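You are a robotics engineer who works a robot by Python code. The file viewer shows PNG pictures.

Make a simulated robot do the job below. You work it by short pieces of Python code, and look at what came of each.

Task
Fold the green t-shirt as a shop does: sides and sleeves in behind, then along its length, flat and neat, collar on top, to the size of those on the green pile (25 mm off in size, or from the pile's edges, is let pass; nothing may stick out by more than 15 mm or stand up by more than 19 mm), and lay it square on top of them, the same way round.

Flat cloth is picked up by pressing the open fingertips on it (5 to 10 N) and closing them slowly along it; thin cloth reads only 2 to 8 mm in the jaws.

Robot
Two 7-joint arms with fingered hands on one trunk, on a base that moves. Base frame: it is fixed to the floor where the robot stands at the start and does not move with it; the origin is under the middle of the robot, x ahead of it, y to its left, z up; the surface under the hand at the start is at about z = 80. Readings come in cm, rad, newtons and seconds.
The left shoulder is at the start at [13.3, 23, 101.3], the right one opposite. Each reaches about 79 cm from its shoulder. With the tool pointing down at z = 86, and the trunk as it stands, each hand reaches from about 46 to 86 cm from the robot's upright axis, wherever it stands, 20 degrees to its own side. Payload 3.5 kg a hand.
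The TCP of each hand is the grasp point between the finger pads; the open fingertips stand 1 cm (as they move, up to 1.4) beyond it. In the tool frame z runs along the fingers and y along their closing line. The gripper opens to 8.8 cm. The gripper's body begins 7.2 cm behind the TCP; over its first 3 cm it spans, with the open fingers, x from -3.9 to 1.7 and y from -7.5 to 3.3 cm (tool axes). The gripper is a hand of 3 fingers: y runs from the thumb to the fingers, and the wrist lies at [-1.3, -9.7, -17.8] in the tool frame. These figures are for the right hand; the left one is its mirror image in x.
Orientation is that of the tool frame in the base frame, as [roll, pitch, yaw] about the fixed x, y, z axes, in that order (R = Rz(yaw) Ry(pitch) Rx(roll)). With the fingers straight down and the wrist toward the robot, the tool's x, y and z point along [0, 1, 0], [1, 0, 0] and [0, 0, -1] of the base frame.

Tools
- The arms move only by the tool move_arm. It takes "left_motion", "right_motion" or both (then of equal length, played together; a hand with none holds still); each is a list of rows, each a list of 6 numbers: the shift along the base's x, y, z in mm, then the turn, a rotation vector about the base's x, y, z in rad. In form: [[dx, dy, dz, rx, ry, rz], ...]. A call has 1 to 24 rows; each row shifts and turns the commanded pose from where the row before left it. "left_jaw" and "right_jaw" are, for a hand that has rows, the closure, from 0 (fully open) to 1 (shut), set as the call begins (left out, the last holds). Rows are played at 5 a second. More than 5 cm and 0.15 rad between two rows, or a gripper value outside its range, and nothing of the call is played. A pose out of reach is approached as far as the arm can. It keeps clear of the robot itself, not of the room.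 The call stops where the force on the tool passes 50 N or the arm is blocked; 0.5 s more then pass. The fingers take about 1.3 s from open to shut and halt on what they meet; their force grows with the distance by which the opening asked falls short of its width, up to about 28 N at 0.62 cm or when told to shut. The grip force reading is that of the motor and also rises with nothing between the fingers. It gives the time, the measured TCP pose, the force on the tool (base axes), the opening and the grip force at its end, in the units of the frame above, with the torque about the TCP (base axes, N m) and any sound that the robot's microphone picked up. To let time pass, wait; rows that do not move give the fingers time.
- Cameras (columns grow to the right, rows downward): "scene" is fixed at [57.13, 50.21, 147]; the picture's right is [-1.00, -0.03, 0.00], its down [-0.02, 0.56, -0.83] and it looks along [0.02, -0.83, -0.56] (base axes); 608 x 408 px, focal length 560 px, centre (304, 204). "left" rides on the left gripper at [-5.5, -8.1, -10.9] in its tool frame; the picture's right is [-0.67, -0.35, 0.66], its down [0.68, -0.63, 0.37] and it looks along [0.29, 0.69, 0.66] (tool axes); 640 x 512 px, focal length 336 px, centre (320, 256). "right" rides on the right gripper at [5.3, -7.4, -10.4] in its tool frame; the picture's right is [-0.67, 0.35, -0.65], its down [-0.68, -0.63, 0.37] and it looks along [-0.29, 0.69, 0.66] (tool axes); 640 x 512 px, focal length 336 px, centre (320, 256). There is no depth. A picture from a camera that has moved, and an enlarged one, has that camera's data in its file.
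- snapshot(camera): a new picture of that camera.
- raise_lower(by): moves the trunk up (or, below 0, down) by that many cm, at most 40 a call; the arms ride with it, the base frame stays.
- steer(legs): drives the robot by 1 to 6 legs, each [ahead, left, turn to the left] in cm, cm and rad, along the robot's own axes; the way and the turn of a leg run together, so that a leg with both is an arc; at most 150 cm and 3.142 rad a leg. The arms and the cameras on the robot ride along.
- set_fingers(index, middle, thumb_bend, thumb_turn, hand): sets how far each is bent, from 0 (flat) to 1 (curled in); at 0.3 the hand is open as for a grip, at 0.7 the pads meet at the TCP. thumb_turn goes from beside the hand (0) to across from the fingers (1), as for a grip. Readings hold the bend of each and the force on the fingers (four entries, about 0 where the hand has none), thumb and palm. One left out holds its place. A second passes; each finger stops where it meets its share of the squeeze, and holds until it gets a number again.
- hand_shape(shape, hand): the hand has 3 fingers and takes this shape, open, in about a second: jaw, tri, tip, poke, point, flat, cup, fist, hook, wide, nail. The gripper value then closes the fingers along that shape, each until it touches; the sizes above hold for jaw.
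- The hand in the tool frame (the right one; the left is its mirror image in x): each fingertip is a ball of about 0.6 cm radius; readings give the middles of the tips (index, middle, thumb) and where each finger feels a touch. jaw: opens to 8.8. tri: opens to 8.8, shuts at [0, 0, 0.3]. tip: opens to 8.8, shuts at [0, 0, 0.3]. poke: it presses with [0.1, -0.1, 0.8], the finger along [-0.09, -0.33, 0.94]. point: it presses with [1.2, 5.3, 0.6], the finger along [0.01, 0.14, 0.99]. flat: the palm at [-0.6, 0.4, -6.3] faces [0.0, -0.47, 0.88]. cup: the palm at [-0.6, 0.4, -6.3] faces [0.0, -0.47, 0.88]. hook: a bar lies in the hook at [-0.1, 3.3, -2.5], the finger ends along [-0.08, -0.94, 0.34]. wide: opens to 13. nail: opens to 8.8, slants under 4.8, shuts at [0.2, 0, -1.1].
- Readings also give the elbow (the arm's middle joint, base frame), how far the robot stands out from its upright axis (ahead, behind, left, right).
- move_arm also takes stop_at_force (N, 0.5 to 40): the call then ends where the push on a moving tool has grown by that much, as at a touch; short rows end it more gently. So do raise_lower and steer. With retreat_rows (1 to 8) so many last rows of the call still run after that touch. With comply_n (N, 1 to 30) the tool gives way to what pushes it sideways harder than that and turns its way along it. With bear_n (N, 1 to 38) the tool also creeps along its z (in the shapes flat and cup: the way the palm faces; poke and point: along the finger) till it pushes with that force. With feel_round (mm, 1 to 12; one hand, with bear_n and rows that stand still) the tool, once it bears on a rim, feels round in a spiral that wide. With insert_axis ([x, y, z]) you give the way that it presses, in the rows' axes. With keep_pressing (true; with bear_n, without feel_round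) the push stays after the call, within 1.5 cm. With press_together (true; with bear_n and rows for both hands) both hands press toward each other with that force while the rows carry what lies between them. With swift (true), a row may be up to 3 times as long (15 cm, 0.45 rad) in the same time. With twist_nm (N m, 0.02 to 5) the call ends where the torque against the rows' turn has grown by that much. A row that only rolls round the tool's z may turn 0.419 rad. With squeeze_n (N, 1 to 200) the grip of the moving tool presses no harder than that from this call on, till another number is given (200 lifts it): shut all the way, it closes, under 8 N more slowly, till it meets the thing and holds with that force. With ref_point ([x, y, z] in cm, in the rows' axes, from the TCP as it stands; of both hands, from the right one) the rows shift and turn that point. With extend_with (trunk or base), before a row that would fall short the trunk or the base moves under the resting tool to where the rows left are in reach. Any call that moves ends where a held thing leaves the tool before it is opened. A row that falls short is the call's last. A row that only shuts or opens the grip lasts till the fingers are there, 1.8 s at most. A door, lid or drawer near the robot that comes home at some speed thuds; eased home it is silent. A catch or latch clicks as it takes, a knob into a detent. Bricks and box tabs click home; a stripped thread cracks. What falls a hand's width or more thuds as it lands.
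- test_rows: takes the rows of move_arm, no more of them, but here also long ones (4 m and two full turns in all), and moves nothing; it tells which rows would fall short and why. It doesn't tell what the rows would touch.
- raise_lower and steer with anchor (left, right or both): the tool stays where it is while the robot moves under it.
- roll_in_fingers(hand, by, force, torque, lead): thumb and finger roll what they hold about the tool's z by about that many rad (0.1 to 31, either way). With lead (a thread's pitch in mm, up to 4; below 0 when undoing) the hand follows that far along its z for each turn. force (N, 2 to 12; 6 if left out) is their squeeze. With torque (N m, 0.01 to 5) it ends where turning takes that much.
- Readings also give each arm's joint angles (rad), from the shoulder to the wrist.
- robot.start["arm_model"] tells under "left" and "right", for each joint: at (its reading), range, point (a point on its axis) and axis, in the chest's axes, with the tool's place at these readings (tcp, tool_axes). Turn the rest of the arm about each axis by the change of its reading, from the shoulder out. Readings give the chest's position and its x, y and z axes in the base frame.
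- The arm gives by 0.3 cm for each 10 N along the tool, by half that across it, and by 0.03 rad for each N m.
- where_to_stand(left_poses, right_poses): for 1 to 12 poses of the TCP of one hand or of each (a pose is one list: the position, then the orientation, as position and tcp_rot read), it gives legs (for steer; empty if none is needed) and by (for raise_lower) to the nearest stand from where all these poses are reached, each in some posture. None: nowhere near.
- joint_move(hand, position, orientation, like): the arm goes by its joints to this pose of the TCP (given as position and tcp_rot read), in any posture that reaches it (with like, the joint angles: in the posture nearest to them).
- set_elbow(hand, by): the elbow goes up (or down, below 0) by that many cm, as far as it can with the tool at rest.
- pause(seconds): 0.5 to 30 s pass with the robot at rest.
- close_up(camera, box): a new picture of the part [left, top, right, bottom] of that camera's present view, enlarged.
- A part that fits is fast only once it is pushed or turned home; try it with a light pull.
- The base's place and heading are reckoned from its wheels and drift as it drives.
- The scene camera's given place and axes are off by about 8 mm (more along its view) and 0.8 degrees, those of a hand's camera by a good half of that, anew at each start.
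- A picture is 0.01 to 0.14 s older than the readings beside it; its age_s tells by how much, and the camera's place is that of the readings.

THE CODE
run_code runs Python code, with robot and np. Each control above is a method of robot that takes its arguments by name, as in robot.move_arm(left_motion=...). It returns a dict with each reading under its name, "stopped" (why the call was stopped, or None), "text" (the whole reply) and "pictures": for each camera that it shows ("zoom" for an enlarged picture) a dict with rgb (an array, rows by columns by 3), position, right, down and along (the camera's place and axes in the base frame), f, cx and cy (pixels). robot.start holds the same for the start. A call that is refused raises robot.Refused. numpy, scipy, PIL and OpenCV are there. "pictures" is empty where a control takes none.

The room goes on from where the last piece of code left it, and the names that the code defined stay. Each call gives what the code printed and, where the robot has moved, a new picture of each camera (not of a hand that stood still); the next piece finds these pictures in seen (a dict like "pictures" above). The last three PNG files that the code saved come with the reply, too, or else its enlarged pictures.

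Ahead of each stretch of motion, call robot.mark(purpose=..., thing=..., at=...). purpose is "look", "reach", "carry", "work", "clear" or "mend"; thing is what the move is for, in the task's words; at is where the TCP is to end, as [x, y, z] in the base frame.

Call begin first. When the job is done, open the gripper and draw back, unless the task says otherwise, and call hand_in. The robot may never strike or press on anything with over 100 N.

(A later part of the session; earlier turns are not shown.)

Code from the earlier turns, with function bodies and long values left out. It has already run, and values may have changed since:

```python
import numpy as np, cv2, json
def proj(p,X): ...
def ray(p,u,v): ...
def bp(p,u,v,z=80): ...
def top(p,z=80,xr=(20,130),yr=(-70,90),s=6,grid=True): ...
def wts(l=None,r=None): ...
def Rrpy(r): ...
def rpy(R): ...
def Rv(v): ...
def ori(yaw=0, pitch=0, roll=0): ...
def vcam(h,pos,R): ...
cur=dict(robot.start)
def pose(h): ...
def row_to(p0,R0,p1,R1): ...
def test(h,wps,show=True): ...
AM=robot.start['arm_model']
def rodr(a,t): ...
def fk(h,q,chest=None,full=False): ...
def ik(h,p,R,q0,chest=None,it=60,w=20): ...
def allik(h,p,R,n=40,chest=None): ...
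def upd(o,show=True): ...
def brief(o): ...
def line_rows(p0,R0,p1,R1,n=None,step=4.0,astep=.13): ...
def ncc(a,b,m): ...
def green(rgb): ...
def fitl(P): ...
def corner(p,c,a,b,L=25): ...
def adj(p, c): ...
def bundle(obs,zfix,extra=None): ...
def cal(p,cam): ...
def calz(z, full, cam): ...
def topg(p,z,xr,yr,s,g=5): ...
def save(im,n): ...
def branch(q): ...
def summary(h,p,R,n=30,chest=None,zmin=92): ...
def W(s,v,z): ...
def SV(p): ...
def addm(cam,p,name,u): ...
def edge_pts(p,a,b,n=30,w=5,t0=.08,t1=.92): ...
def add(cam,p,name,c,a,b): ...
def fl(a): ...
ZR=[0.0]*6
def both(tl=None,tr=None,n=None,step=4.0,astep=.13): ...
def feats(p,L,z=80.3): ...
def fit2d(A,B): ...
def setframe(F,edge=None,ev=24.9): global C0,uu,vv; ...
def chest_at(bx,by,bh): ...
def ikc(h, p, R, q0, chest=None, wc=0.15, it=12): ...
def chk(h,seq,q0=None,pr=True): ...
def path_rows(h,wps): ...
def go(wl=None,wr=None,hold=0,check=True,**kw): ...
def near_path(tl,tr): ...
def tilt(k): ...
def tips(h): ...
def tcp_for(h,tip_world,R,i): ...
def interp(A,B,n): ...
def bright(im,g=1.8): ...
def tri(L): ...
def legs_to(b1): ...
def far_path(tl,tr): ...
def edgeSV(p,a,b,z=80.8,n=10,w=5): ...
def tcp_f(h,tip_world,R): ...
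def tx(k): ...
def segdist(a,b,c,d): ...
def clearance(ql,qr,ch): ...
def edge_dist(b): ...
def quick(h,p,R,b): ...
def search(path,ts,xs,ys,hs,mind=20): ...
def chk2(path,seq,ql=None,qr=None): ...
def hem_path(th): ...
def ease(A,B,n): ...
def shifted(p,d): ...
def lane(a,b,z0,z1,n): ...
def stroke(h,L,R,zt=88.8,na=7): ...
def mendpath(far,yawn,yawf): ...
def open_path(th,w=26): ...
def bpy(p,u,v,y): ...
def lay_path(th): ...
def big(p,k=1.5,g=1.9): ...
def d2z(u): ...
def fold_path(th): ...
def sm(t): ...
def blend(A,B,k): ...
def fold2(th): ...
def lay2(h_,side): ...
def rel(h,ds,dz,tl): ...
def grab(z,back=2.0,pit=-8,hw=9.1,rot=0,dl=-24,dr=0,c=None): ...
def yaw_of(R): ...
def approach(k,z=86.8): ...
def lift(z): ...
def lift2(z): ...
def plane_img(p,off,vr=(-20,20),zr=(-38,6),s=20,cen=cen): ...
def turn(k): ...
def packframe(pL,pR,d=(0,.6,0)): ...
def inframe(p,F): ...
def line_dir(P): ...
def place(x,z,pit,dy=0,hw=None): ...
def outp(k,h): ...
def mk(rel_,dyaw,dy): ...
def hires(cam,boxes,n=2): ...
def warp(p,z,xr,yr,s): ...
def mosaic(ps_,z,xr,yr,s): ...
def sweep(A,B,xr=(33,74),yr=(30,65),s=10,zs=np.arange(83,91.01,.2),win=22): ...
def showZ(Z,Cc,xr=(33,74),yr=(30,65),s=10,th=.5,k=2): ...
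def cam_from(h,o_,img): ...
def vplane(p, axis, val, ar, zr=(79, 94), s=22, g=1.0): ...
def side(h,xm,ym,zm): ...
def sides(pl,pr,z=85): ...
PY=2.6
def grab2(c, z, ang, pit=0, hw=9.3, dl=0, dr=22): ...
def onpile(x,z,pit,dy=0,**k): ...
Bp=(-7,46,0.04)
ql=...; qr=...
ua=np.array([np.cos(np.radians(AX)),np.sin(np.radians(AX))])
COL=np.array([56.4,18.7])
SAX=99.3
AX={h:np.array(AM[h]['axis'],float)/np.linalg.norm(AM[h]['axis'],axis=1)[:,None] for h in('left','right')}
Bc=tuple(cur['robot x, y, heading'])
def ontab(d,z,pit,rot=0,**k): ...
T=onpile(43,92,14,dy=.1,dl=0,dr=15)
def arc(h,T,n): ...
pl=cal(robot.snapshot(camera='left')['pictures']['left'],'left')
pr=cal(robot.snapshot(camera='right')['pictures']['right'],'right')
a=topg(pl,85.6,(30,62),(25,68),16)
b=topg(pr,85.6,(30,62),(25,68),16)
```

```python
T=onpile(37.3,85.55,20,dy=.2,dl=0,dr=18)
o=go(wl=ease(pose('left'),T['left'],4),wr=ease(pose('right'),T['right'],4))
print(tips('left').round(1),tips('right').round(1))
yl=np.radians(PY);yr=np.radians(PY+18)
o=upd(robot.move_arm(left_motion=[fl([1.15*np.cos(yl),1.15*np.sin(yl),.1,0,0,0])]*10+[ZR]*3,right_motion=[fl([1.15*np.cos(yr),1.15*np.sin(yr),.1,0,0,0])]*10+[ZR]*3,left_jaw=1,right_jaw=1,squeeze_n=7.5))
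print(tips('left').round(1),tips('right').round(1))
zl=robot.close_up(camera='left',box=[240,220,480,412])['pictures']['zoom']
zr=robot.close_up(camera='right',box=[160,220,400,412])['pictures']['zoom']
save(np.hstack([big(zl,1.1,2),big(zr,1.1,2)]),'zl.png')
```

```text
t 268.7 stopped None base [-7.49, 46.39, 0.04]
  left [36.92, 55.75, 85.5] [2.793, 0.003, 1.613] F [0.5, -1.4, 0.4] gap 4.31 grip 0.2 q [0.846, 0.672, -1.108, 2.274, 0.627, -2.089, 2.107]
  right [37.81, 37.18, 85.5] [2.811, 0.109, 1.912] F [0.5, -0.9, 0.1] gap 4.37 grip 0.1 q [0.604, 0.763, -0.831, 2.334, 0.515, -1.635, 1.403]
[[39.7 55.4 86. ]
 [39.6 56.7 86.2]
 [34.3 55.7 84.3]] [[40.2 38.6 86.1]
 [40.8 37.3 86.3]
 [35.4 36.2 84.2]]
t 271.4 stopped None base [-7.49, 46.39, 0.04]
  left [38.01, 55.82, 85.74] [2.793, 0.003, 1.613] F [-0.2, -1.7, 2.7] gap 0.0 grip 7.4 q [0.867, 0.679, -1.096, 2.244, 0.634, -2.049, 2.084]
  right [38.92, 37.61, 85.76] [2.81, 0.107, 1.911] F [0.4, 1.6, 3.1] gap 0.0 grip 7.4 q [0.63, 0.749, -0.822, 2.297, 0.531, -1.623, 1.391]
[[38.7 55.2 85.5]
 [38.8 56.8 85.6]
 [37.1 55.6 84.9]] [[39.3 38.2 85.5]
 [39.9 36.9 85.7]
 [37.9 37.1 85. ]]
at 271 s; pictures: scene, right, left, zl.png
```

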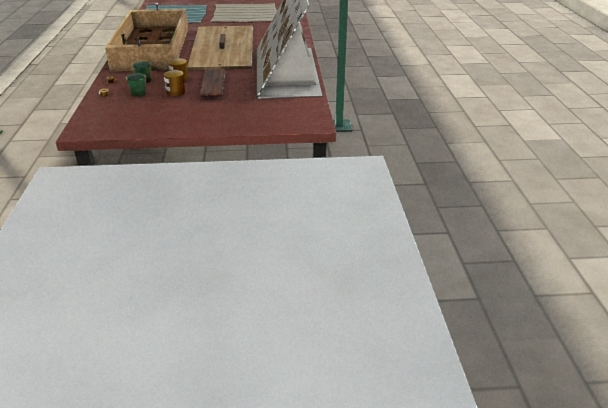

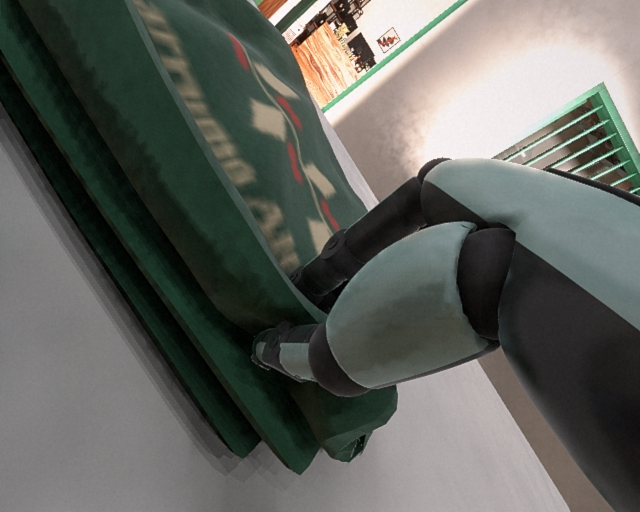

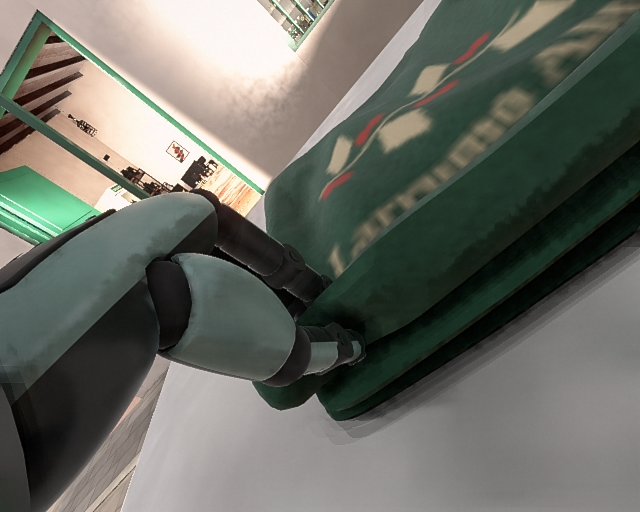

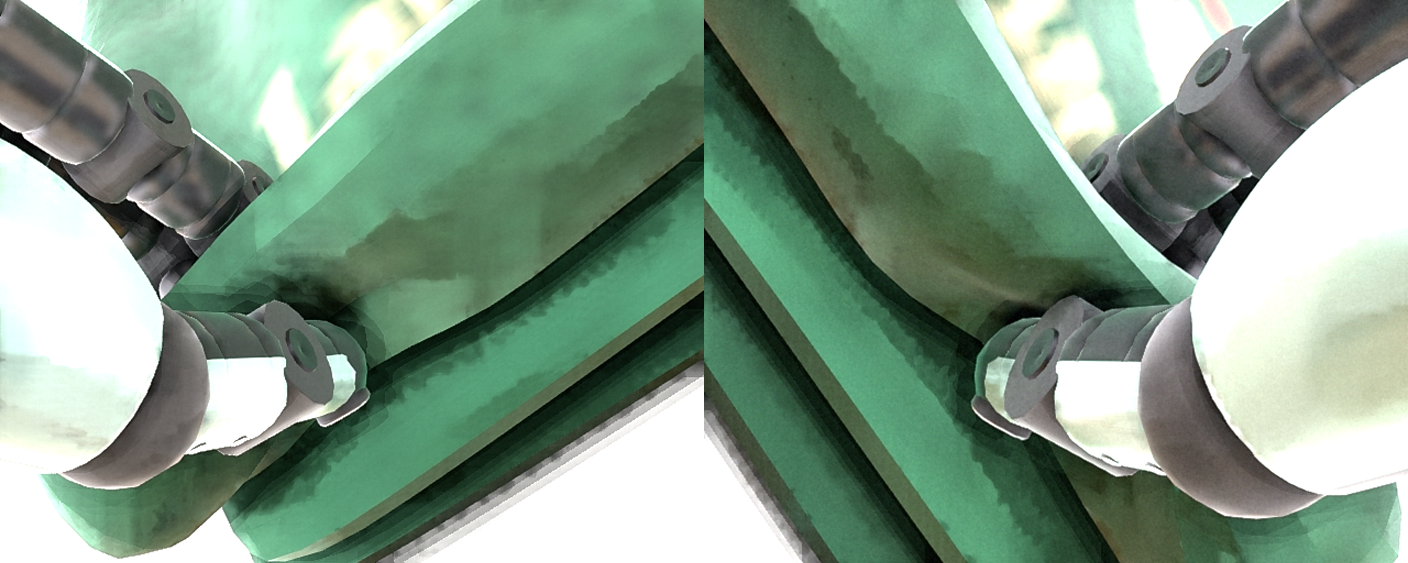

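```python
robot.mark(purpose='mend',thing='folded green t-shirt: carry it back to the free table',at=[45,56,121.5])
K=dict(dy=.4,dl=0,dr=18,hw=9.2)
up=[(38.6,86.4,20),(39.2,88.3,18),(40.3,91.3,15),(42,95,12),(43.8,99,9),(45.5,103,7),(47,107,5),(48,111,4),(48,114.8,3),(47.5,118,2),(46.5,120.3,1),(45.5,121.5,0)]
o=go(wl=[onpile(*a,**K)['left'] for a in up],wr=[onpile(*a,**K)['right'] for a in up],left_jaw=1,right_jaw=1,squeeze_n=18)
def ontab(d,z,pit,rot=0): return grab2(COL-ua*d,z,SAX-180+rot,pit,hw=9.2,dl=0,dr=18)
for Bl in [(10.5,17,-.65),(11,14,-.65)]:
    print(Bl,round(edge_dist(Bl),1));a=Bl[2];cc=np.array(Bl[:2])+53*np.array([np.cos(a),np.sin(a)])
    seq=[grab2(cc,121.5,np.degrees(a),hw=9.2,dr=18),ontab(10,119,8,25),ontab(3,116,10,10),ontab(2,113,8,4),ontab(6,110,3),ontab(16,104,0),ontab(24,97,-5),ontab(30,89,-10),ontab(34,82.5,-15)]
    _=chk2(None,[(P,Bl) for P in seq])
```

```text
t 274.2 stopped None base [-7.49, 46.39, 0.04]
  left [45.1, 56.19, 121.38] [-3.142, -0.002, 1.618] F [0.4, -1.3, 0.3] gap 0.0 grip 18.4 q [1.873, 0.789, -0.787, 1.604, 2.145, -2.433, 2.019]
  right [45.87, 37.77, 121.35] [3.134, 0.0, 1.934] F [0.2, 0.2, -0.1] gap 0.0 grip 18.3 q [1.731, 0.846, -0.604, 1.639, 2.096, -2.279, 1.55]
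(10.5, 17, -0.65) 22.8
 [10.5  17.   -0.65] L err 0.0 m 0.69 [ 2.   0.9 -1.   1.6  2.1 -2.2  1.8] ez 126 | R err 0.0 m 0.76 [ 1.8  0.9 -0.8  1.6  2.1 -2.1  1.5] ez 123 | clear 18
 [10.5  17.   -0.65] L err 0.0 m 0.53 [ 1.1  1.7 -0.2  2.   2.2 -1.6  0.9] ez 120 | R err 0.0 m 0.53 [ 2.4  0.4 -1.3  1.5  2.2 -2.1  2.4] ez 134 | clear 18
 [10.5  17.   -0.65] L err 0.0 m 0.52 [ 0.5  1.5  0.4  1.9  2.3 -1.7  0.5] ez 113 | R err 0.0 m 0.26 [ 2.7  0.1 -1.5  1.3  2.5 -2.1  2.7] ez 135 | clear 18
 [10.5  17.   -0.65] L err 0.0 m 0.50 [ 0.5  1.5  0.4  1.9  2.4 -1.7  0.4] ez 111 | R err 0.0 m 0.22 [ 2.8 -0.  -1.5  1.2  2.6 -2.1  2.8] ez 134 | clear 18
 [10.5  17.   -0.65] L err 0.0 m 0.56 [ 0.8  1.5 -0.1  1.9  2.3 -1.6  0.4] ez 113 | R err 0.0 m 0.23 [ 2.7  0.  -1.6  1.4  2.6 -1.9  2.8] ez 135 | clear 18
 [10.5  17.   -0.65] L err 0.0 m 0.74 [ 1.1  1.2 -0.4  1.8  2.  -1.6  0.4] ez 110 | R err 0.0 m 0.32 [ 2.5  0.2 -1.8  1.6  2.3 -1.7  2.7] ez 134 | clear 18
 [10.5  17.   -0.65] L err 0.0 m 1.00 [ 1.2  0.9 -0.6  1.5  1.8 -1.6  0.4] ez 107 | R err 0.0 m 0.38 [ 2.2  0.4 -1.8  1.7  2.  -1.5  2.6] ez 128 | clear 18
 [10.5  17.   -0.65] L err 0.0 m 1.06 [ 1.2  0.7 -0.7  1.1  1.6 -1.5  0.3] ez 104 | R err 0.0 m 0.48 [ 1.9  0.5 -1.8  1.6  1.7 -1.5  2.5] ez 119 | clear 18
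 [10.5  17.   -0.65] L err 0.0 m 0.58 [ 1.3  0.4 -0.7  0.6  1.5 -1.4 -0. ] ez 104 | R err 0.0 m 0.67 [ 1.6  0.5 -1.6  1.5  1.6 -1.5  2.3] ez 112 | clear 18
(11, 14, -0.65) 22.6
 [11.   14.   -0.65] L err 0.0 m 0.69 [ 2.   0.9 -1.   1.6  2.1 -2.2  1.8] ez 126 | R err 0.0 m 0.76 [ 1.8  0.9 -0.8  1.6  2.1 -2.1  1.5] ez 123 | clear 18
 [11.   14.   -0.65] L err 0.0 m 0.51 [ 1.   2.  -0.3  2.   2.3 -1.3  0.7] ez 125 | R err 0.0 m 0.47 [ 2.5  0.3 -1.3  1.5  2.2 -2.1  2.4] ez 135 | clear 18
 [11.   14.   -0.65] L err 0.0 m 0.27 [ 1.6  2.2 -1.1  2.   2.6 -1.1  0. ] ez 124 | R err 0.0 m 0.22 [ 2.7 -0.  -1.4  1.2  2.6 -2.2  2.7] ez 135 | clear 18
 [11.   14.   -0.65] L err 0.0 m 0.27 [ 1.8  2.1 -1.4  2.   2.6 -1.2 -0.1] ez 123 | R err 0.0 m 0.19 [ 2.8 -0.1 -1.5  1.1  2.7 -2.2  2.8] ez 133 | clear 18
 [11.   14.   -0.65] L err 0.0 m 0.37 [ 1.7  1.9 -1.3  2.   2.5 -1.2 -0.1] ez 123 | R err 0.0 m 0.20 [ 2.7 -0.  -1.6  1.3  2.6 -2.   2.8] ez 134 | clear 18
 [11.   14.   -0.65] L err 0.0 m 0.65 [ 1.5  1.6 -1.2  1.9  2.2 -1.1  0.2] ez 120 | R err 0.0 m 0.30 [ 2.6  0.2 -1.8  1.6  2.4 -1.7  2.7] ez 134 | clear 18
 [11.   14.   -0.65] L err 0.0 m 0.88 [ 1.5  1.2 -1.2  1.6  2.  -1.2  0.3] ez 116 | R err 0.0 m 0.34 [ 2.3  0.3 -1.9  1.7  2.1 -1.5  2.7] ez 129 | clear 18
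 [11.   14.   -0.65] L err 0.0 m 1.01 [ 1.4  0.9 -1.2  1.3  1.8 -1.2  0.3] ez 110 | R err 0.0 m 0.41 [ 2.   0.4 -1.8  1.6  1.8 -1.5  2.6] ez 121 | clear 18
 [11.   14.   -0.65] L err 0.0 m 0.87 [ 1.4  0.6 -1.1  0.9  1.8 -1.3  0.1] ez 106 | R err 0.0 m 0.57 [ 1.7  0.5 -1.7  1.5  1.6 -1.4  2.4] ez 113 | clear 18
at 274 s; pictures: scene, right, left
```

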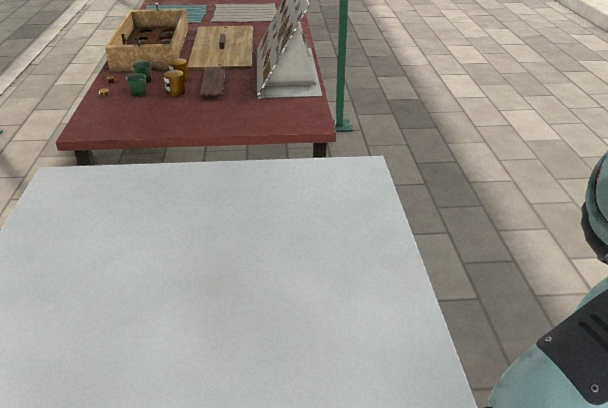

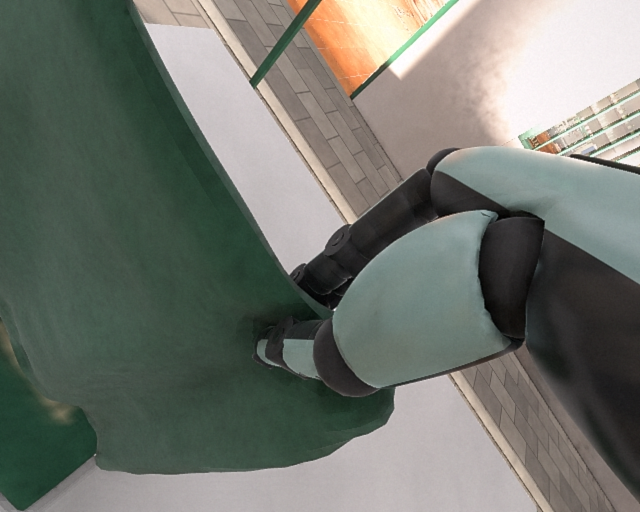

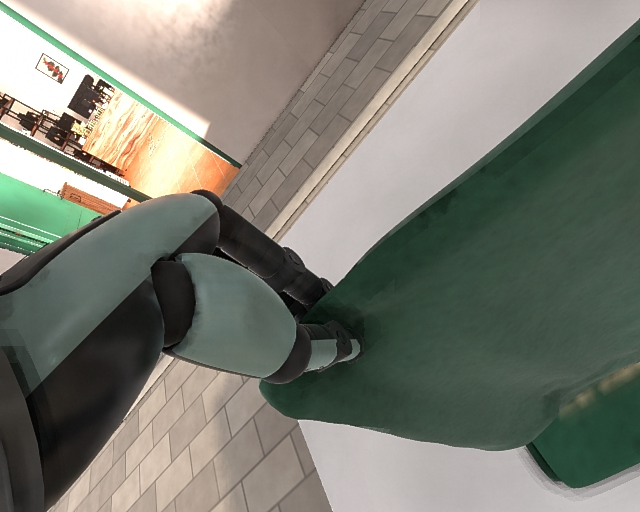

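```python
o=upd(robot.steer(legs=legs_to((8.8,18.5,-.68))));print([l for l in o['text'].split('\n') if 'short' in l or 'bump' in l])
ps=cal(robot.snapshot(camera='scene')['pictures']['scene'],'scene')
im=np.ascontiguousarray(cv2.resize(ps['rgb'],None,fx=2,fy=2,interpolation=cv2.INTER_CUBIC))
for h in('left','right'):
  for t in tips(h):
    u,d_=proj(ps,t);cv2.circle(im,(int(u[0]*2),int(u[1]*2)),int(.6*ps['f']*2/d_),(255,0,0),1)
save(im,'zs.png')
```

```text
t 278.4 stopped None base [8.37, 17.47, -0.739]
  left [52.4, -12.5, 121.32] [3.142, -0.002, 0.843] F [-0.6, -0.9, -0.9] gap 0.0 grip 17.6 q [1.873, 0.789, -0.787, 1.606, 2.143, -2.431, 2.021]
  right [40.1, -26.23, 121.29] [3.14, -0.002, 1.159] F [0.5, 0.3, -0.8] gap 0.0 grip 17.9 q [1.733, 0.845, -0.606, 1.634, 2.1, -2.281, 1.55]
[]
at 279 s; pictures: scene, right, left, zs.png
```

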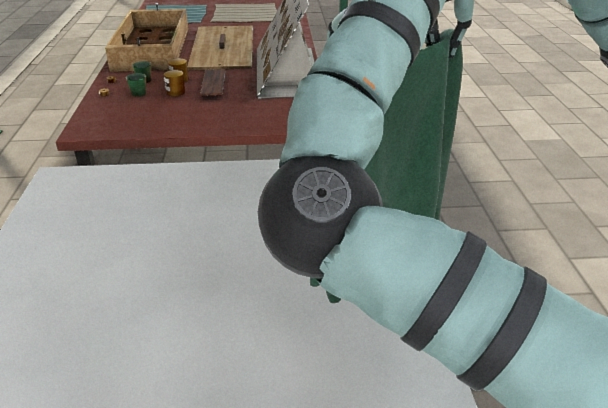

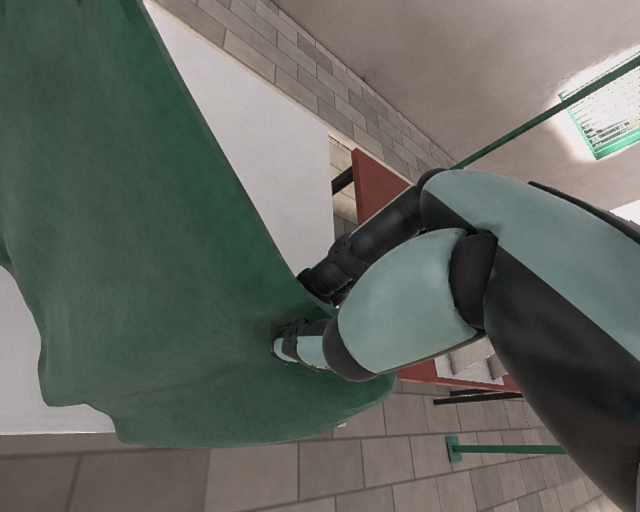

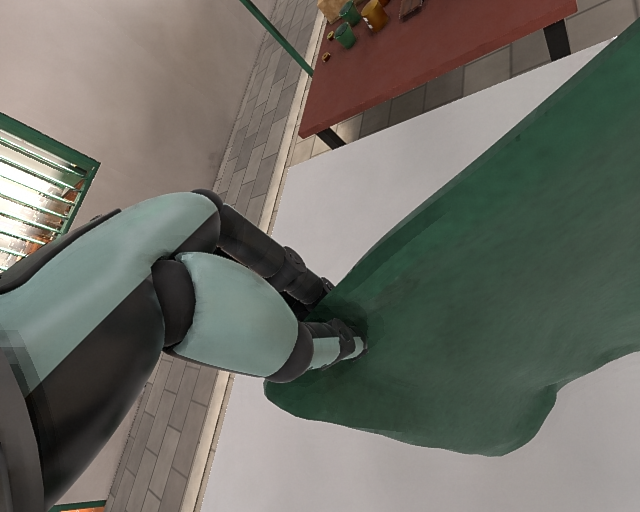

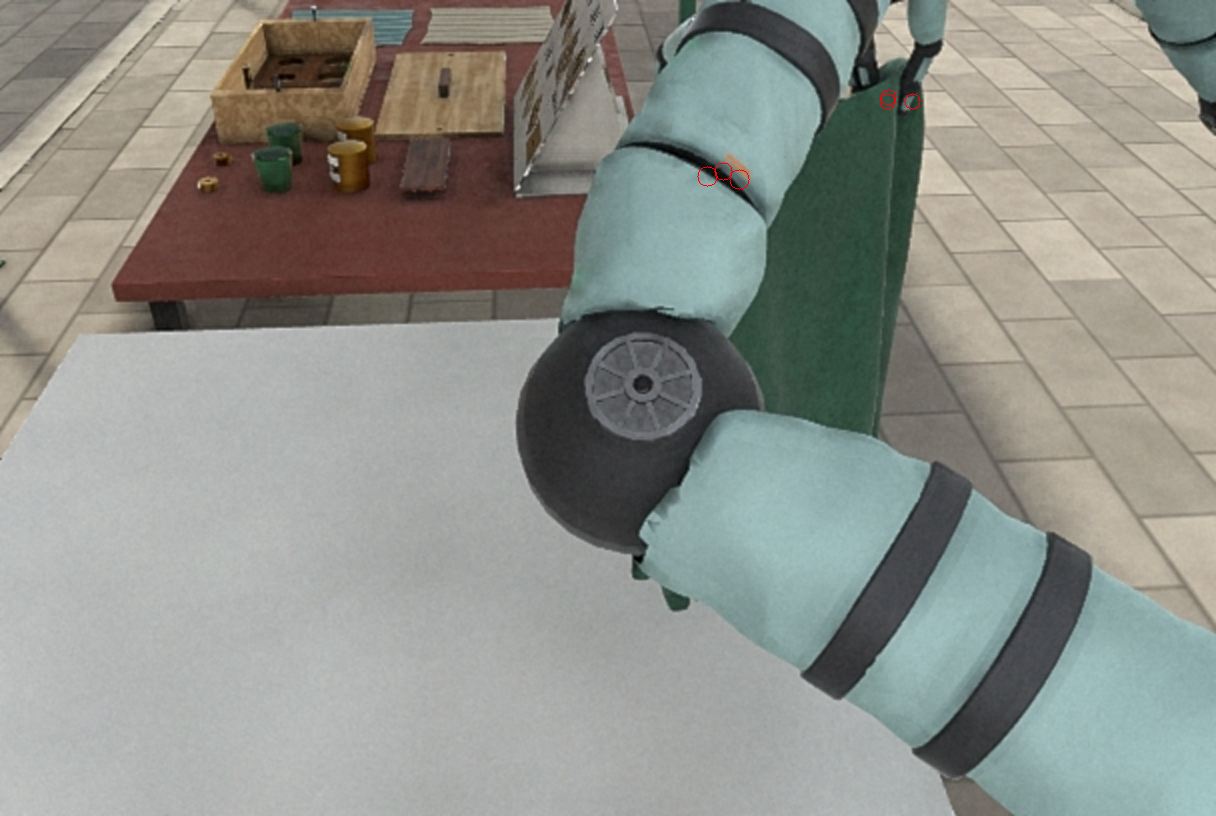

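```python
COL=np.array([56.2,18.0])
robot.mark(purpose='mend',thing='folded green t-shirt: lay it on the table, chest down',at=fl(ontab(34.2,82.6,-8)['left'][0]))
P0=dict(left=pose('left'),right=pose('right'));P1=ontab(0.5,117,10,6)
N=13;ks=[sm(k) for k in np.arange(1,N+1)/N]
w1={h:[blend(P0[h],P1[h],k) for k in ks] for h in P0}
lay=[(0.3,115,9,3),(1.5,113.3,8,1),(4,111.8,6,0),(7,110.2,4,0),(10,108.4,3,0),(13,106.5,2,0),(16,104.3,1,0),(19,101.7,0,0),(22,98.9,-1,0),(25,95.8,-2,0),(27.8,92.6,-3,0),(30.2,89.5,-4,0),(32.2,86.6,-5,0),(33.5,84.3,-7,0),(34.2,82.6,-8,0)]
w2={h:[ontab(*a)[h] for a in lay] for h in P0}
_=chk2(None,[(dict(left=a,right=b),tuple(cur['robot x, y, heading'])) for a,b in list(zip(w1['left']+w2['left'],w1['right']+w2['right']))[::3]])
sel=list(range(0,13))+[13,14,15,16,17,18,19,20,21,22,23]
t=robot.test_rows(left_motion=path_rows('left',(w1['left']+w2['left'])[:24]),right_motion=path_rows('right',(w1['right']+w2['right'])[:24]))['text'];print(t[:300])
assert 'fall short' not in t
o=go(wl=w1['left'],wr=w1['right'])
o=go(wl=w2['left'],wr=w2['right'],hold=1)
```

```text
[ 8.37 17.47 -0.74] L err 0.0 m 0.70 [ 2.   0.9 -1.   1.7  2.1 -2.2  1.9] ez 126 | R err 0.0 m 0.77 [ 1.8  0.9 -0.8  1.7  2.1 -2.1  1.5] ez 123 | clear 18
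 [ 8.37 17.47 -0.74] L err 0.0 m 0.63 [ 1.8  1.2 -0.9  1.9  2.1 -2.   1.6] ez 124 | R err 0.0 m 0.74 [ 2.1  0.8 -1.1  1.8  2.1 -2.   1.9] ez 129 | clear 18
 [ 8.37 17.47 -0.74] L err 0.0 m 0.50 [ 1.4  1.5 -0.5  2.   2.2 -1.7  1.1] ez 121 | R err 0.0 m 0.56 [ 2.4  0.5 -1.3  1.7  2.2 -2.   2.3] ez 135 | clear 18
 [ 8.37 17.47 -0.74] L err 0.0 m 0.40 [ 1.2  2.1 -0.6  2.   2.5 -1.2  0.3] ez 126 | R err 0.0 m 0.35 [ 2.6  0.2 -1.4  1.4  2.4 -2.1  2.6] ez 135 | clear 18
 [ 8.37 17.47 -0.74] L err 0.0 m 0.24 [ 1.8  2.2 -1.3  1.9  2.6 -1.3 -0. ] ez 123 | R err 0.0 m 0.24 [ 2.7 -0.1 -1.4  1.   2.5 -2.3  2.7] ez 132 | clear 18
 [ 8.37 17.47 -0.74] L err 0.0 m 0.32 [ 1.7  2.  -1.3  1.9  2.5 -1.2 -0.1] ez 123 | R err 0.0 m 0.28 [ 2.7 -0.1 -1.5  1.1  2.5 -2.1  2.7] ez 132 | clear 18
 [ 8.37 17.47 -0.74] L err 0.0 m 0.59 [ 1.5  1.7 -1.2  1.8  2.3 -1.1  0.1] ez 121 | R err 0.0 m 0.36 [ 2.5  0.1 -1.6  1.3  2.3 -1.9  2.6] ez 131 | clear 18
 [ 8.37 17.47 -0.74] L err 0.0 m 0.84 [ 1.4  1.3 -1.2  1.6  2.  -1.1  0.2] ez 116 | R err 0.0 m 0.43 [ 2.2  0.2 -1.7  1.5  2.  -1.7  2.6] ez 126 | clear 18
 [ 8.37 17.47 -0.74] L err 0.0 m 1.01 [ 1.4  0.9 -1.1  1.2  1.9 -1.1  0.1] ez 110 | R err 0.0 m 0.57 [ 1.9  0.3 -1.7  1.4  1.7 -1.6  2.4] ez 117 | clear 18
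 [ 8.37 17.47 -0.74] L err 0.0 m 0.74 [ 1.3  0.6 -1.   0.8  1.8 -1.1 -0.1] ez 105 | R err 0.0 m 0.69 [ 1.6  0.3 -1.5  1.2  1.5 -1.6  2.2] ez 109 | clear 18
right hand would fall short: row 10, 11, 12, 13 (row 10: the arm would meet the robot's body; short by 2.2 cm and 0.035 rad; another posture of the arm reaches the last pose; with extend_with the robot looks for a place from which the rows are in reach)
left fingertips at the last pose, as now bent 
Traceback (most recent call last):
  File "code162", line 11, in <module>
    assert 'fall short' not in t
           ^^^^^^^^^^^^^^^^^^^^^
AssertionError
at 279 s; pictures: scene
```

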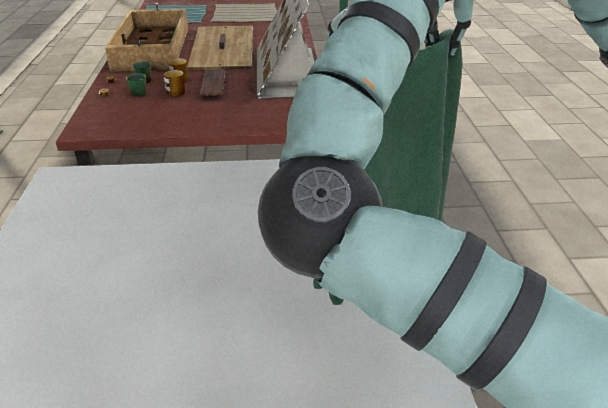

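```python
def ontab(d,z,pit,rot=0,dr=18): return grab2(COL-ua*d,z,SAX-180+rot,pit,hw=9.2,dl=0,dr=dr)
def plan(d0,rot,dr,pit):
    P1=ontab(d0,116.5,pit,rot,dr);N=11;ks=[sm(k) for k in np.arange(1,N+1)/N]
    w1={h:[blend(P0[h],P1[h],k) for k in ks] for h in P0}
    L=[(d0+.3,114.6),(d0+1.6,113),(d0+3.8,111.6),(d0+6.3,110.1),(11,108.3),(13.6,106.4),(16.3,104.3),(19,101.7),(22,98.9),(25,95.8),(27.8,92.6),(30.2,89.5),(32.2,86.6),(33.5,84.3),(34.2,82.6)]
    w2={h:[] for h in P0}
    for i,(d,z) in enumerate(L):
        k=max(0,1-(i+1)/6);k2=max(0,1-(i+1)/10);P=ontab(d,z,-8+(pit+8)*(1-(i+1)/15),rot*k,18+(dr-18)*k2)
        for h in P0:w2[h].append(P[h])
    return w1,w2
for args in[(2,6,30,10),(2,10,30,10),(2,10,30,0),(2,12,38,10),(3,14,38,18)]:
    w1,w2=plan(*args)
    t=robot.test_rows(left_motion=path_rows('left',(w1['left']+w2['left'])[:24]),right_motion=path_rows('right',(w1['right']+w2['right'])[:24]))['text'];print(args,t.split('\n')[0][:130])
```

```text
(2, 6, 30, 10) right hand would fall short: row 9, 10, 11 (row 9: the arm would meet the robot's body; short by 1.0 cm and 0.017 rad; another pos
(2, 10, 30, 10) right hand would fall short: row 10, 11 (row 10: the arm would meet the robot's body; short by 3.0 cm and 0.017 rad; another postu
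(2, 10, 30, 0) right hand would fall short: row 10, 11, 12 (row 10: the arm would meet the robot's body; short by 0.9 cm and 0.0 rad; another pos
(2, 12, 38, 10) right hand would fall short: row 10, 11, 12 (row 10: the arm would meet the robot's body; short by 0.8 cm and 0.0 rad; another pos
(3, 14, 38, 18) right hand would fall short: row 10, 11, 12 (row 10: the arm would meet the robot's body; short by 1.0 cm and 0.0 rad; another pos
at 280 s; pictures: scene
```

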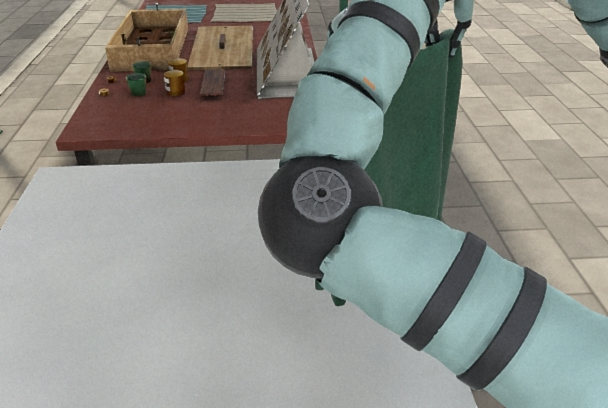

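```python
COL=np.array([57.3,11.0])
robot.mark(purpose='mend',thing='folded green t-shirt: lay it on the table, chest down',at=fl(ontab(34.2,82.6,-8)['left'][0]))
w1,w2=plan(0.5,6,22,10)
t=robot.test_rows(left_motion=path_rows('left',(w1['left']+w2['left'])[:20]),right_motion=path_rows('right',(w1['right']+w2['right'])[:20]))['text'];print(t.split('\n')[0][:130])
assert 'fall short' not in t
o=go(wl=w1['left']+w2['left'][:9],wr=w1['right']+w2['right'][:9])
B3m=(11.2,-2.4,-.545)
_=chk2(None,[(dict(left=w2['left'][8],right=w2['right'][8]),tuple(np.array(cur['robot x, y, heading'])+(np.array(B3m)-cur['robot x, y, heading'])*k)) for k in(.33,.66,1)]+[(dict(left=w2['left'][i],right=w2['right'][i]),B3m) for i in(10,12,14)])
```

```text
right hand would fall short: row 10, 11, 12 (row 10: the arm would meet the robot's body; short by 0.9 cm and 0.017 rad; another p
Traceback (most recent call last):
  File "code164", line 5, in <module>
    assert 'fall short' not in t
           ^^^^^^^^^^^^^^^^^^^^^
AssertionError
at 280 s; pictures: scene
```

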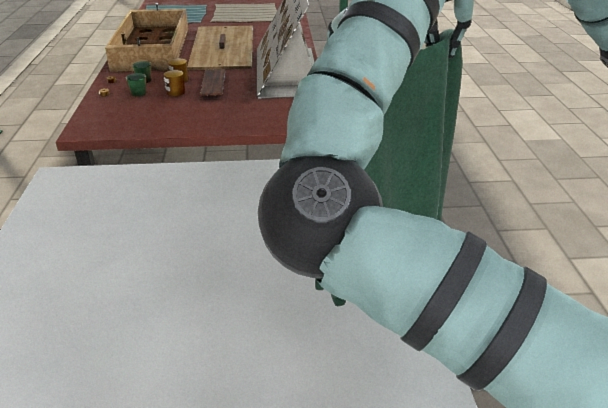

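```python
ok=None
for args in[(0.5,10,28,10),(0.5,10,28,22),(2,8,26,10),(2,10,30,20),(3,10,30,10),(4,10,30,10)]:
    w1,w2=plan(*args)
    t=robot.test_rows(left_motion=path_rows('left',(w1['left']+w2['left'])[:20]),right_motion=path_rows('right',(w1['right']+w2['right'])[:20]))['text'];print(args,t.split('\n')[0][:130])
```

```text
(0.5, 10, 28, 10) right hand would fall short: row 11 (row 11: the arm would meet the robot's body; short by 2.0 cm and 0.017 rad; another posture o
(0.5, 10, 28, 22) right hand would fall short: row 10, 11, 12 (row 10: the arm would meet the robot's body; short by 0.8 cm and 0.017 rad; another p
(2, 8, 26, 10) right hand would fall short: row 11, 12 (row 11: the arm would meet the robot's body; short by 1.0 cm and 0.017 rad; another postu
(2, 10, 30, 20) right hand would fall short: row 11 (row 11: the arm would meet the robot's body; short by 1.9 cm and 0.017 rad; another posture o
(3, 10, 30, 10) every row is in reach
(4, 10, 30, 10) every row is in reach
at 280 s; pictures: scene
```

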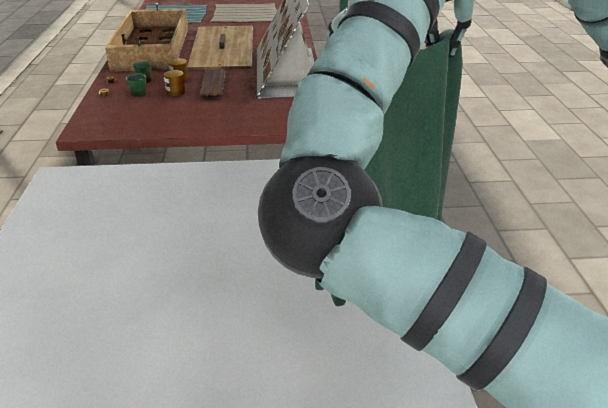

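```python
COL=np.array([57.3,11.0])-3.5*ua
def plan(rot,dr,pit):
    P1=ontab(0,116.5,pit,rot,dr);N=11;ks=[sm(k) for k in np.arange(1,N+1)/N]
    w1={h:[blend(P0[h],P1[h],k) for k in ks] for h in P0}
    L=[(0.3,114.6),(1.8,113),(3.9,111.2),(6.3,109.3),(9,107.2),(11.8,104.9),(14.7,102.5),(17.6,100),(20.5,97.4),(23.3,94.8),(26.1,92),(28.7,89.4),(31,86.8),(32.9,84.5),(34.2,82.6)]
    w2={h:[] for h in P0}
    for i,(d,z) in enumerate(L):
        k=max(0,1-(i+1)/5);k2=max(0,1-(i+1)/10);P=ontab(d,z,-12+(pit+12)*(1-(i+1)/15),rot*k,18+(dr-18)*k2)
        for h in P0:w2[h].append(P[h])
    return w1,w2
w1,w2=plan(9,30,10)
robot.mark(purpose='mend',thing='folded green t-shirt: lay it on the table, chest down',at=fl(w2['left'][-1][0]))
o=go(wl=w1['left']+w2['left'][:8],wr=w1['right']+w2['right'][:8])
B3m=(11.8,-6,-.5)
_=chk2(None,[(dict(left=w2['left'][7],right=w2['right'][7]),tuple(np.array(cur['robot x, y, heading'])+(np.array(B3m)-cur['robot x, y, heading'])*k)) for k in(.33,.66,1)]+[(dict(left=w2['left'][i],right=w2['right'][i]),B3m) for i in(10,12,14)])
```

```text
t 285.2 stopped None base [8.37, 17.49, -0.739]
  left [69.87, -8.1, 99.93] [-3.112, 0.0, 0.162] F [-2.6, -1.7, -0.7] gap 0.0 grip 17.8 q [1.114, 0.476, 0.082, 1.37, 1.517, -2.197, 0.412]
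  right [51.67, -11.16, 100.0] [-3.115, -0.005, 0.522] F [1.7, 0.3, 1.3] gap 0.0 grip 18.0 q [2.265, 0.332, -1.819, 1.464, 1.988, -1.513, 2.351]
 [ 9.5   9.74 -0.66] L err 0.0 m 0.79 [ 1.   0.7 -0.1  1.5  1.7 -2.1  0.5] ez 100 | R err 0.0 m 0.41 [ 2.3  0.3 -1.8  1.6  2.1 -1.6  2.6] ez 129 | clear 18
 [10.63  1.99 -0.58] L err 0.0 m 0.85 [ 1.   0.9 -0.2  1.7  1.9 -2.   0.4] ez 102 | R err 0.0 m 0.31 [ 2.5  0.2 -1.9  1.6  2.2 -1.6  2.7] ez 132 | clear 18
 [11.8 -6.  -0.5] L err 0.0 m 0.76 [ 0.9  1.  -0.2  1.8  2.  -1.9  0.3] ez 103 | R err 0.0 m 0.25 [ 2.6  0.  -1.9  1.5  2.4 -1.5  2.8] ez 133 | clear 18
 [11.8 -6.  -0.5] L err 0.0 m 0.99 [ 1.   0.8 -0.4  1.5  1.7 -1.7  0.3] ez 101 | R err 0.0 m 0.26 [ 2.4  0.1 -2.1  1.6  2.2 -1.2  2.7] ez 130 | clear 18
 [11.8 -6.  -0.5] L err 0.0 m 1.02 [ 1.1  0.6 -0.6  1.3  1.6 -1.6  0.2] ez 100 | R err 0.0 m 0.24 [ 2.2  0.2 -2.1  1.7  1.9 -1.2  2.8] ez 126 | clear 18
 [11.8 -6.  -0.5] L err 0.0 m 0.90 [ 1.1  0.5 -0.6  1.   1.5 -1.5  0.1] ez 100 | R err 0.0 m 0.25 [ 2.   0.3 -2.   1.6  1.7 -1.3  2.8] ez 120 | clear 18
at 285 s; pictures: scene, right, left
```

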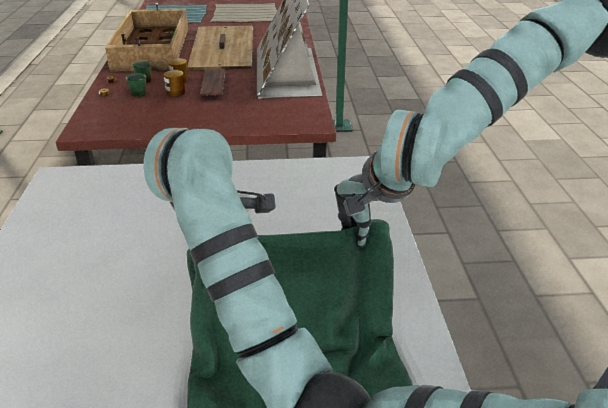

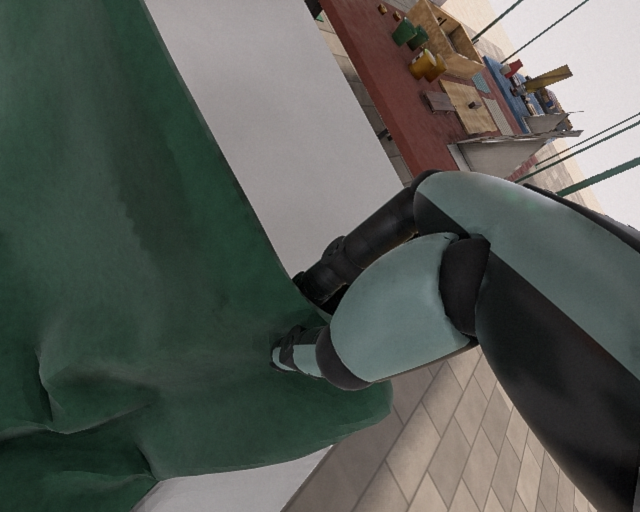

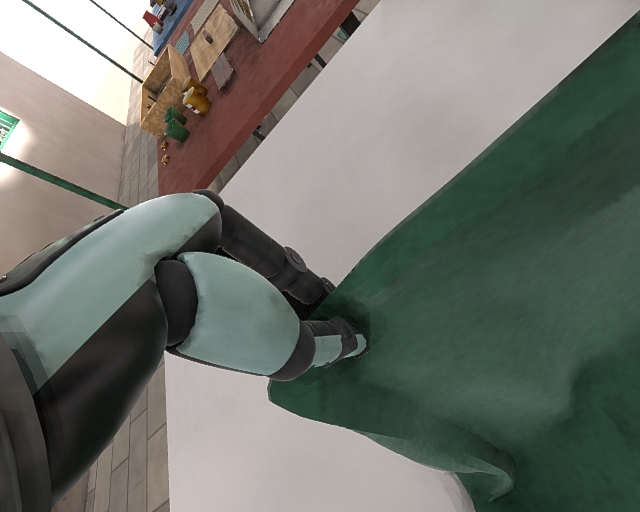

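```python
o=upd(robot.steer(legs=legs_to((11.0,-1.5,-.56)),anchor='both'));print([l for l in o['text'].split('\n') if 'short' in l or 'bump' in l])
wl=w2['left'][8:];wr=w2['right'][8:]
t=robot.test_rows(left_motion=path_rows('left',wl),right_motion=path_rows('right',wr))['text'];print(t.split('\n')[0][:160])
if 'fall short' not in t: o=go(wl=wl,wr=wr,hold=1)
```

```text
t 290.7 stopped None base [8.96, 6.65, -0.638]
  left [69.81, -8.47, 99.96] [-3.116, 0.004, 0.164] F [-1.8, -2.5, 0.3] gap 0.0 grip 17.5 q [0.99, 0.555, 0.089, 1.587, 1.772, -2.332, 0.524]
  right [51.65, -11.42, 100.02] [-3.115, -0.005, 0.513] F [0.9, 0.1, 0.7] gap 0.0 grip 17.5 q [2.389, 0.229, -1.829, 1.543, 2.145, -1.573, 2.602]
['cut short: leg 1']
left hand would fall short: row 7 (row 7: the arm is stretched; short by 1.2 cm and 0.017 rad; the last pose is in reach with the trunk moved by -10.0 cm; with
at 291 s; pictures: scene, right, left
```

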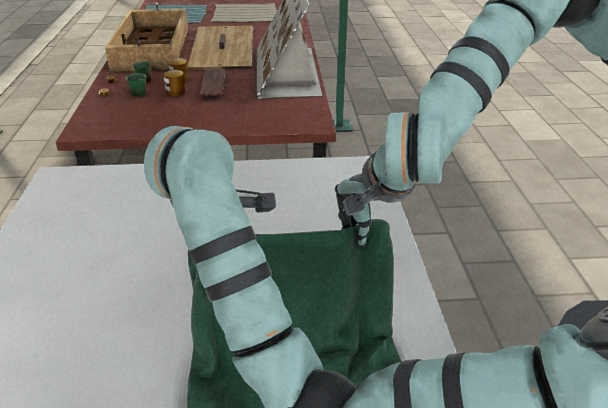

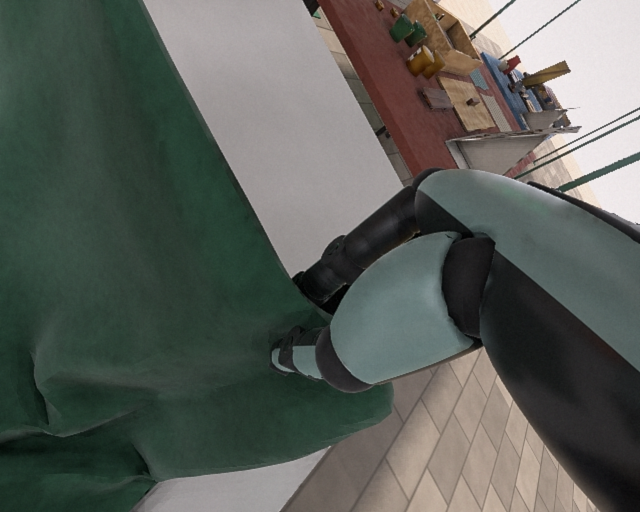

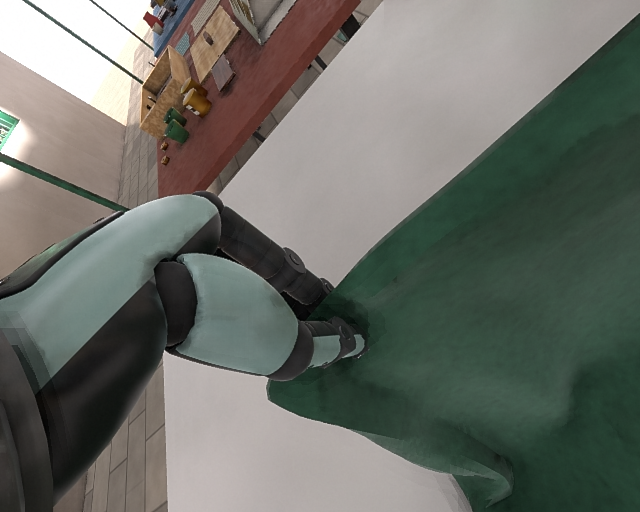

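```python
L=[(20.7,97.4),(23.5,94.8),(26.3,92),(28.9,89.4),(31.2,86.8),(33.1,84.5),(34.4,82.5)]
wl=[ontab(d,z,0)['left'] for d,z in L];wr=[ontab(d,z,0)['right'] for d,z in L]
o=go(wl=wl,wr=wr)
robot.mark(purpose='mend',thing='folded green t-shirt: let go of the fold edge',at=fl(ontab(34,89,0)['left'][0]))
L=[(34.9,82.7),(35.5,83),(35.7,83.8),(35.5,86),(34.5,89)]
o=go(wl=[ontab(d,z,0)['left'] for d,z in L],wr=[ontab(d,z,0)['right'] for d,z in L],left_jaw=.6,right_jaw=.6)
ps=cal(robot.snapshot(camera='scene')['pictures']['scene'],'scene')
save(bright(topg(ps,81.5,(35,90),(-40,8),14),1.6),'t2.png')
```

```text
t 295.2 stopped None base [8.96, 6.66, -0.638]
  left [72.42, -24.89, 82.61] [-3.14, 0.0, 0.162] F [-2.0, -1.4, 1.8] gap 0.0 grip 18.3 q [1.199, 0.227, -0.023, 0.67, 1.049, -1.358, -0.291]
  right [54.2, -27.81, 82.67] [-3.142, 0.0, 0.478] F [1.1, 1.1, 4.2] gap 0.0 grip 18.5 q [1.93, 0.297, -2.063, 1.365, 1.62, -1.279, 2.477]
t 297.5 stopped None base [8.96, 6.66, -0.638]
  left [72.41, -25.06, 88.95] [-3.142, 0.0, 0.164] F [-0.6, -1.1, 0.5] gap 3.65 grip 0.0 q [1.234, 0.248, 0.002, 0.817, 1.093, -1.562, -0.126]
  right [54.36, -28.09, 88.9] [3.14, 0.0, 0.478] F [-1.8, 0.8, -0.7] gap 3.51 grip 0.0 q [2.044, 0.382, -2.009, 1.445, 1.723, -1.346, 2.431]
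at 298 s; pictures: scene, right, left, t2.png
```

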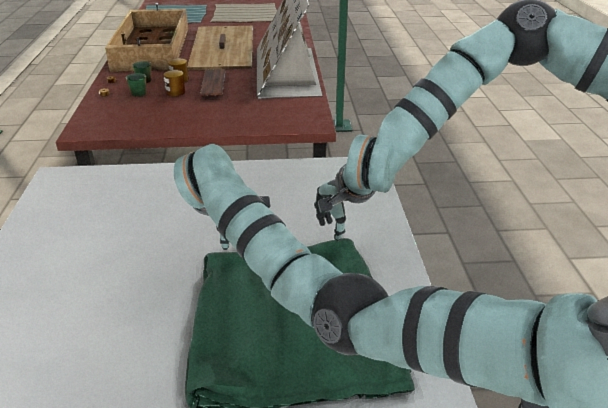

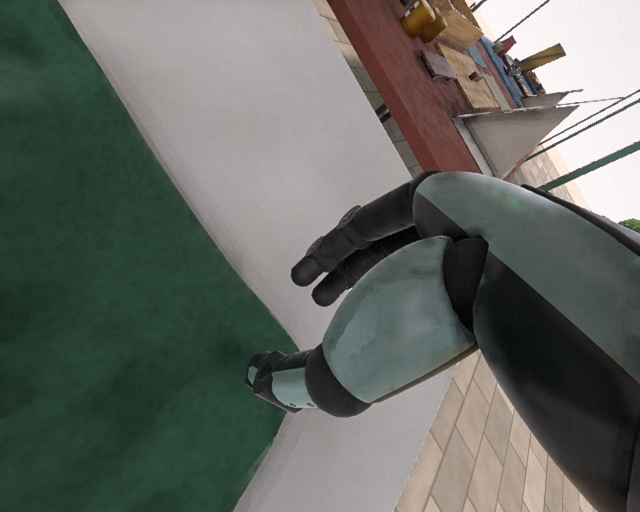

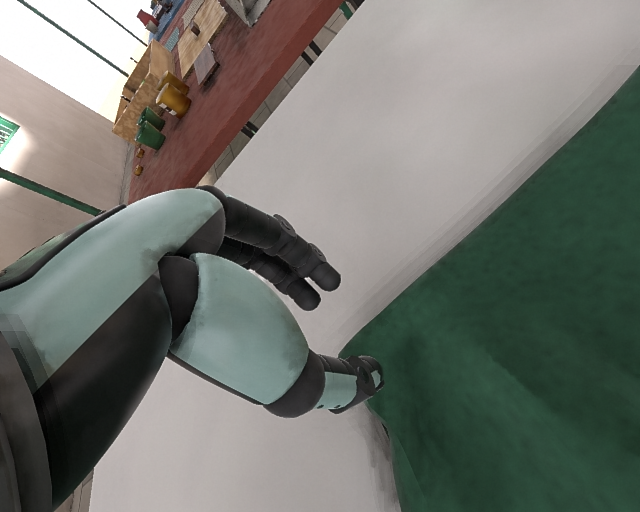

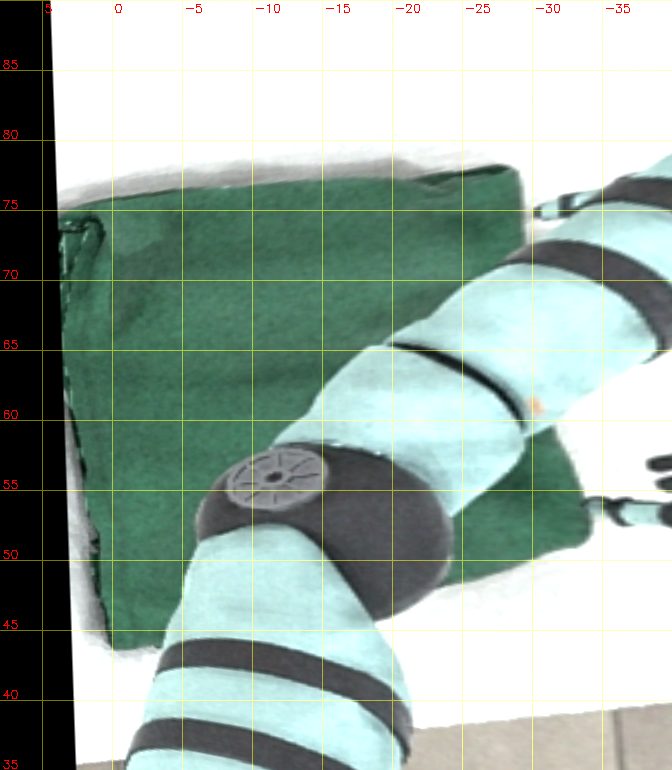

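```python
zs=cal(robot.close_up(camera='scene',box=[170,240,430,408])['pictures']['zoom'],'scene')
im=np.ascontiguousarray(big(zs,1.7,1.9))
for h in('left','right'):
  for t in tips(h):
    u,d_=proj(zs,t);cv2.circle(im,(int(u[0]*1.7),int(u[1]*1.7)),int(.6*zs['f']*1.7/d_),(255,0,0),1)
save(im,'zs.png')
zs=cal(robot.close_up(camera='scene',box=[300,350,420,408])['pictures']['zoom'],'scene');save(big(zs,1.5,2.2),'zs2.png')
zs=cal(robot.close_up(camera='scene',box=[180,350,300,408])['pictures']['zoom'],'scene');save(big(zs,1.5,2.2),'zs3.png')
```

```text
at 298 s; pictures: zs.png, zs2.png, zs3.png
```

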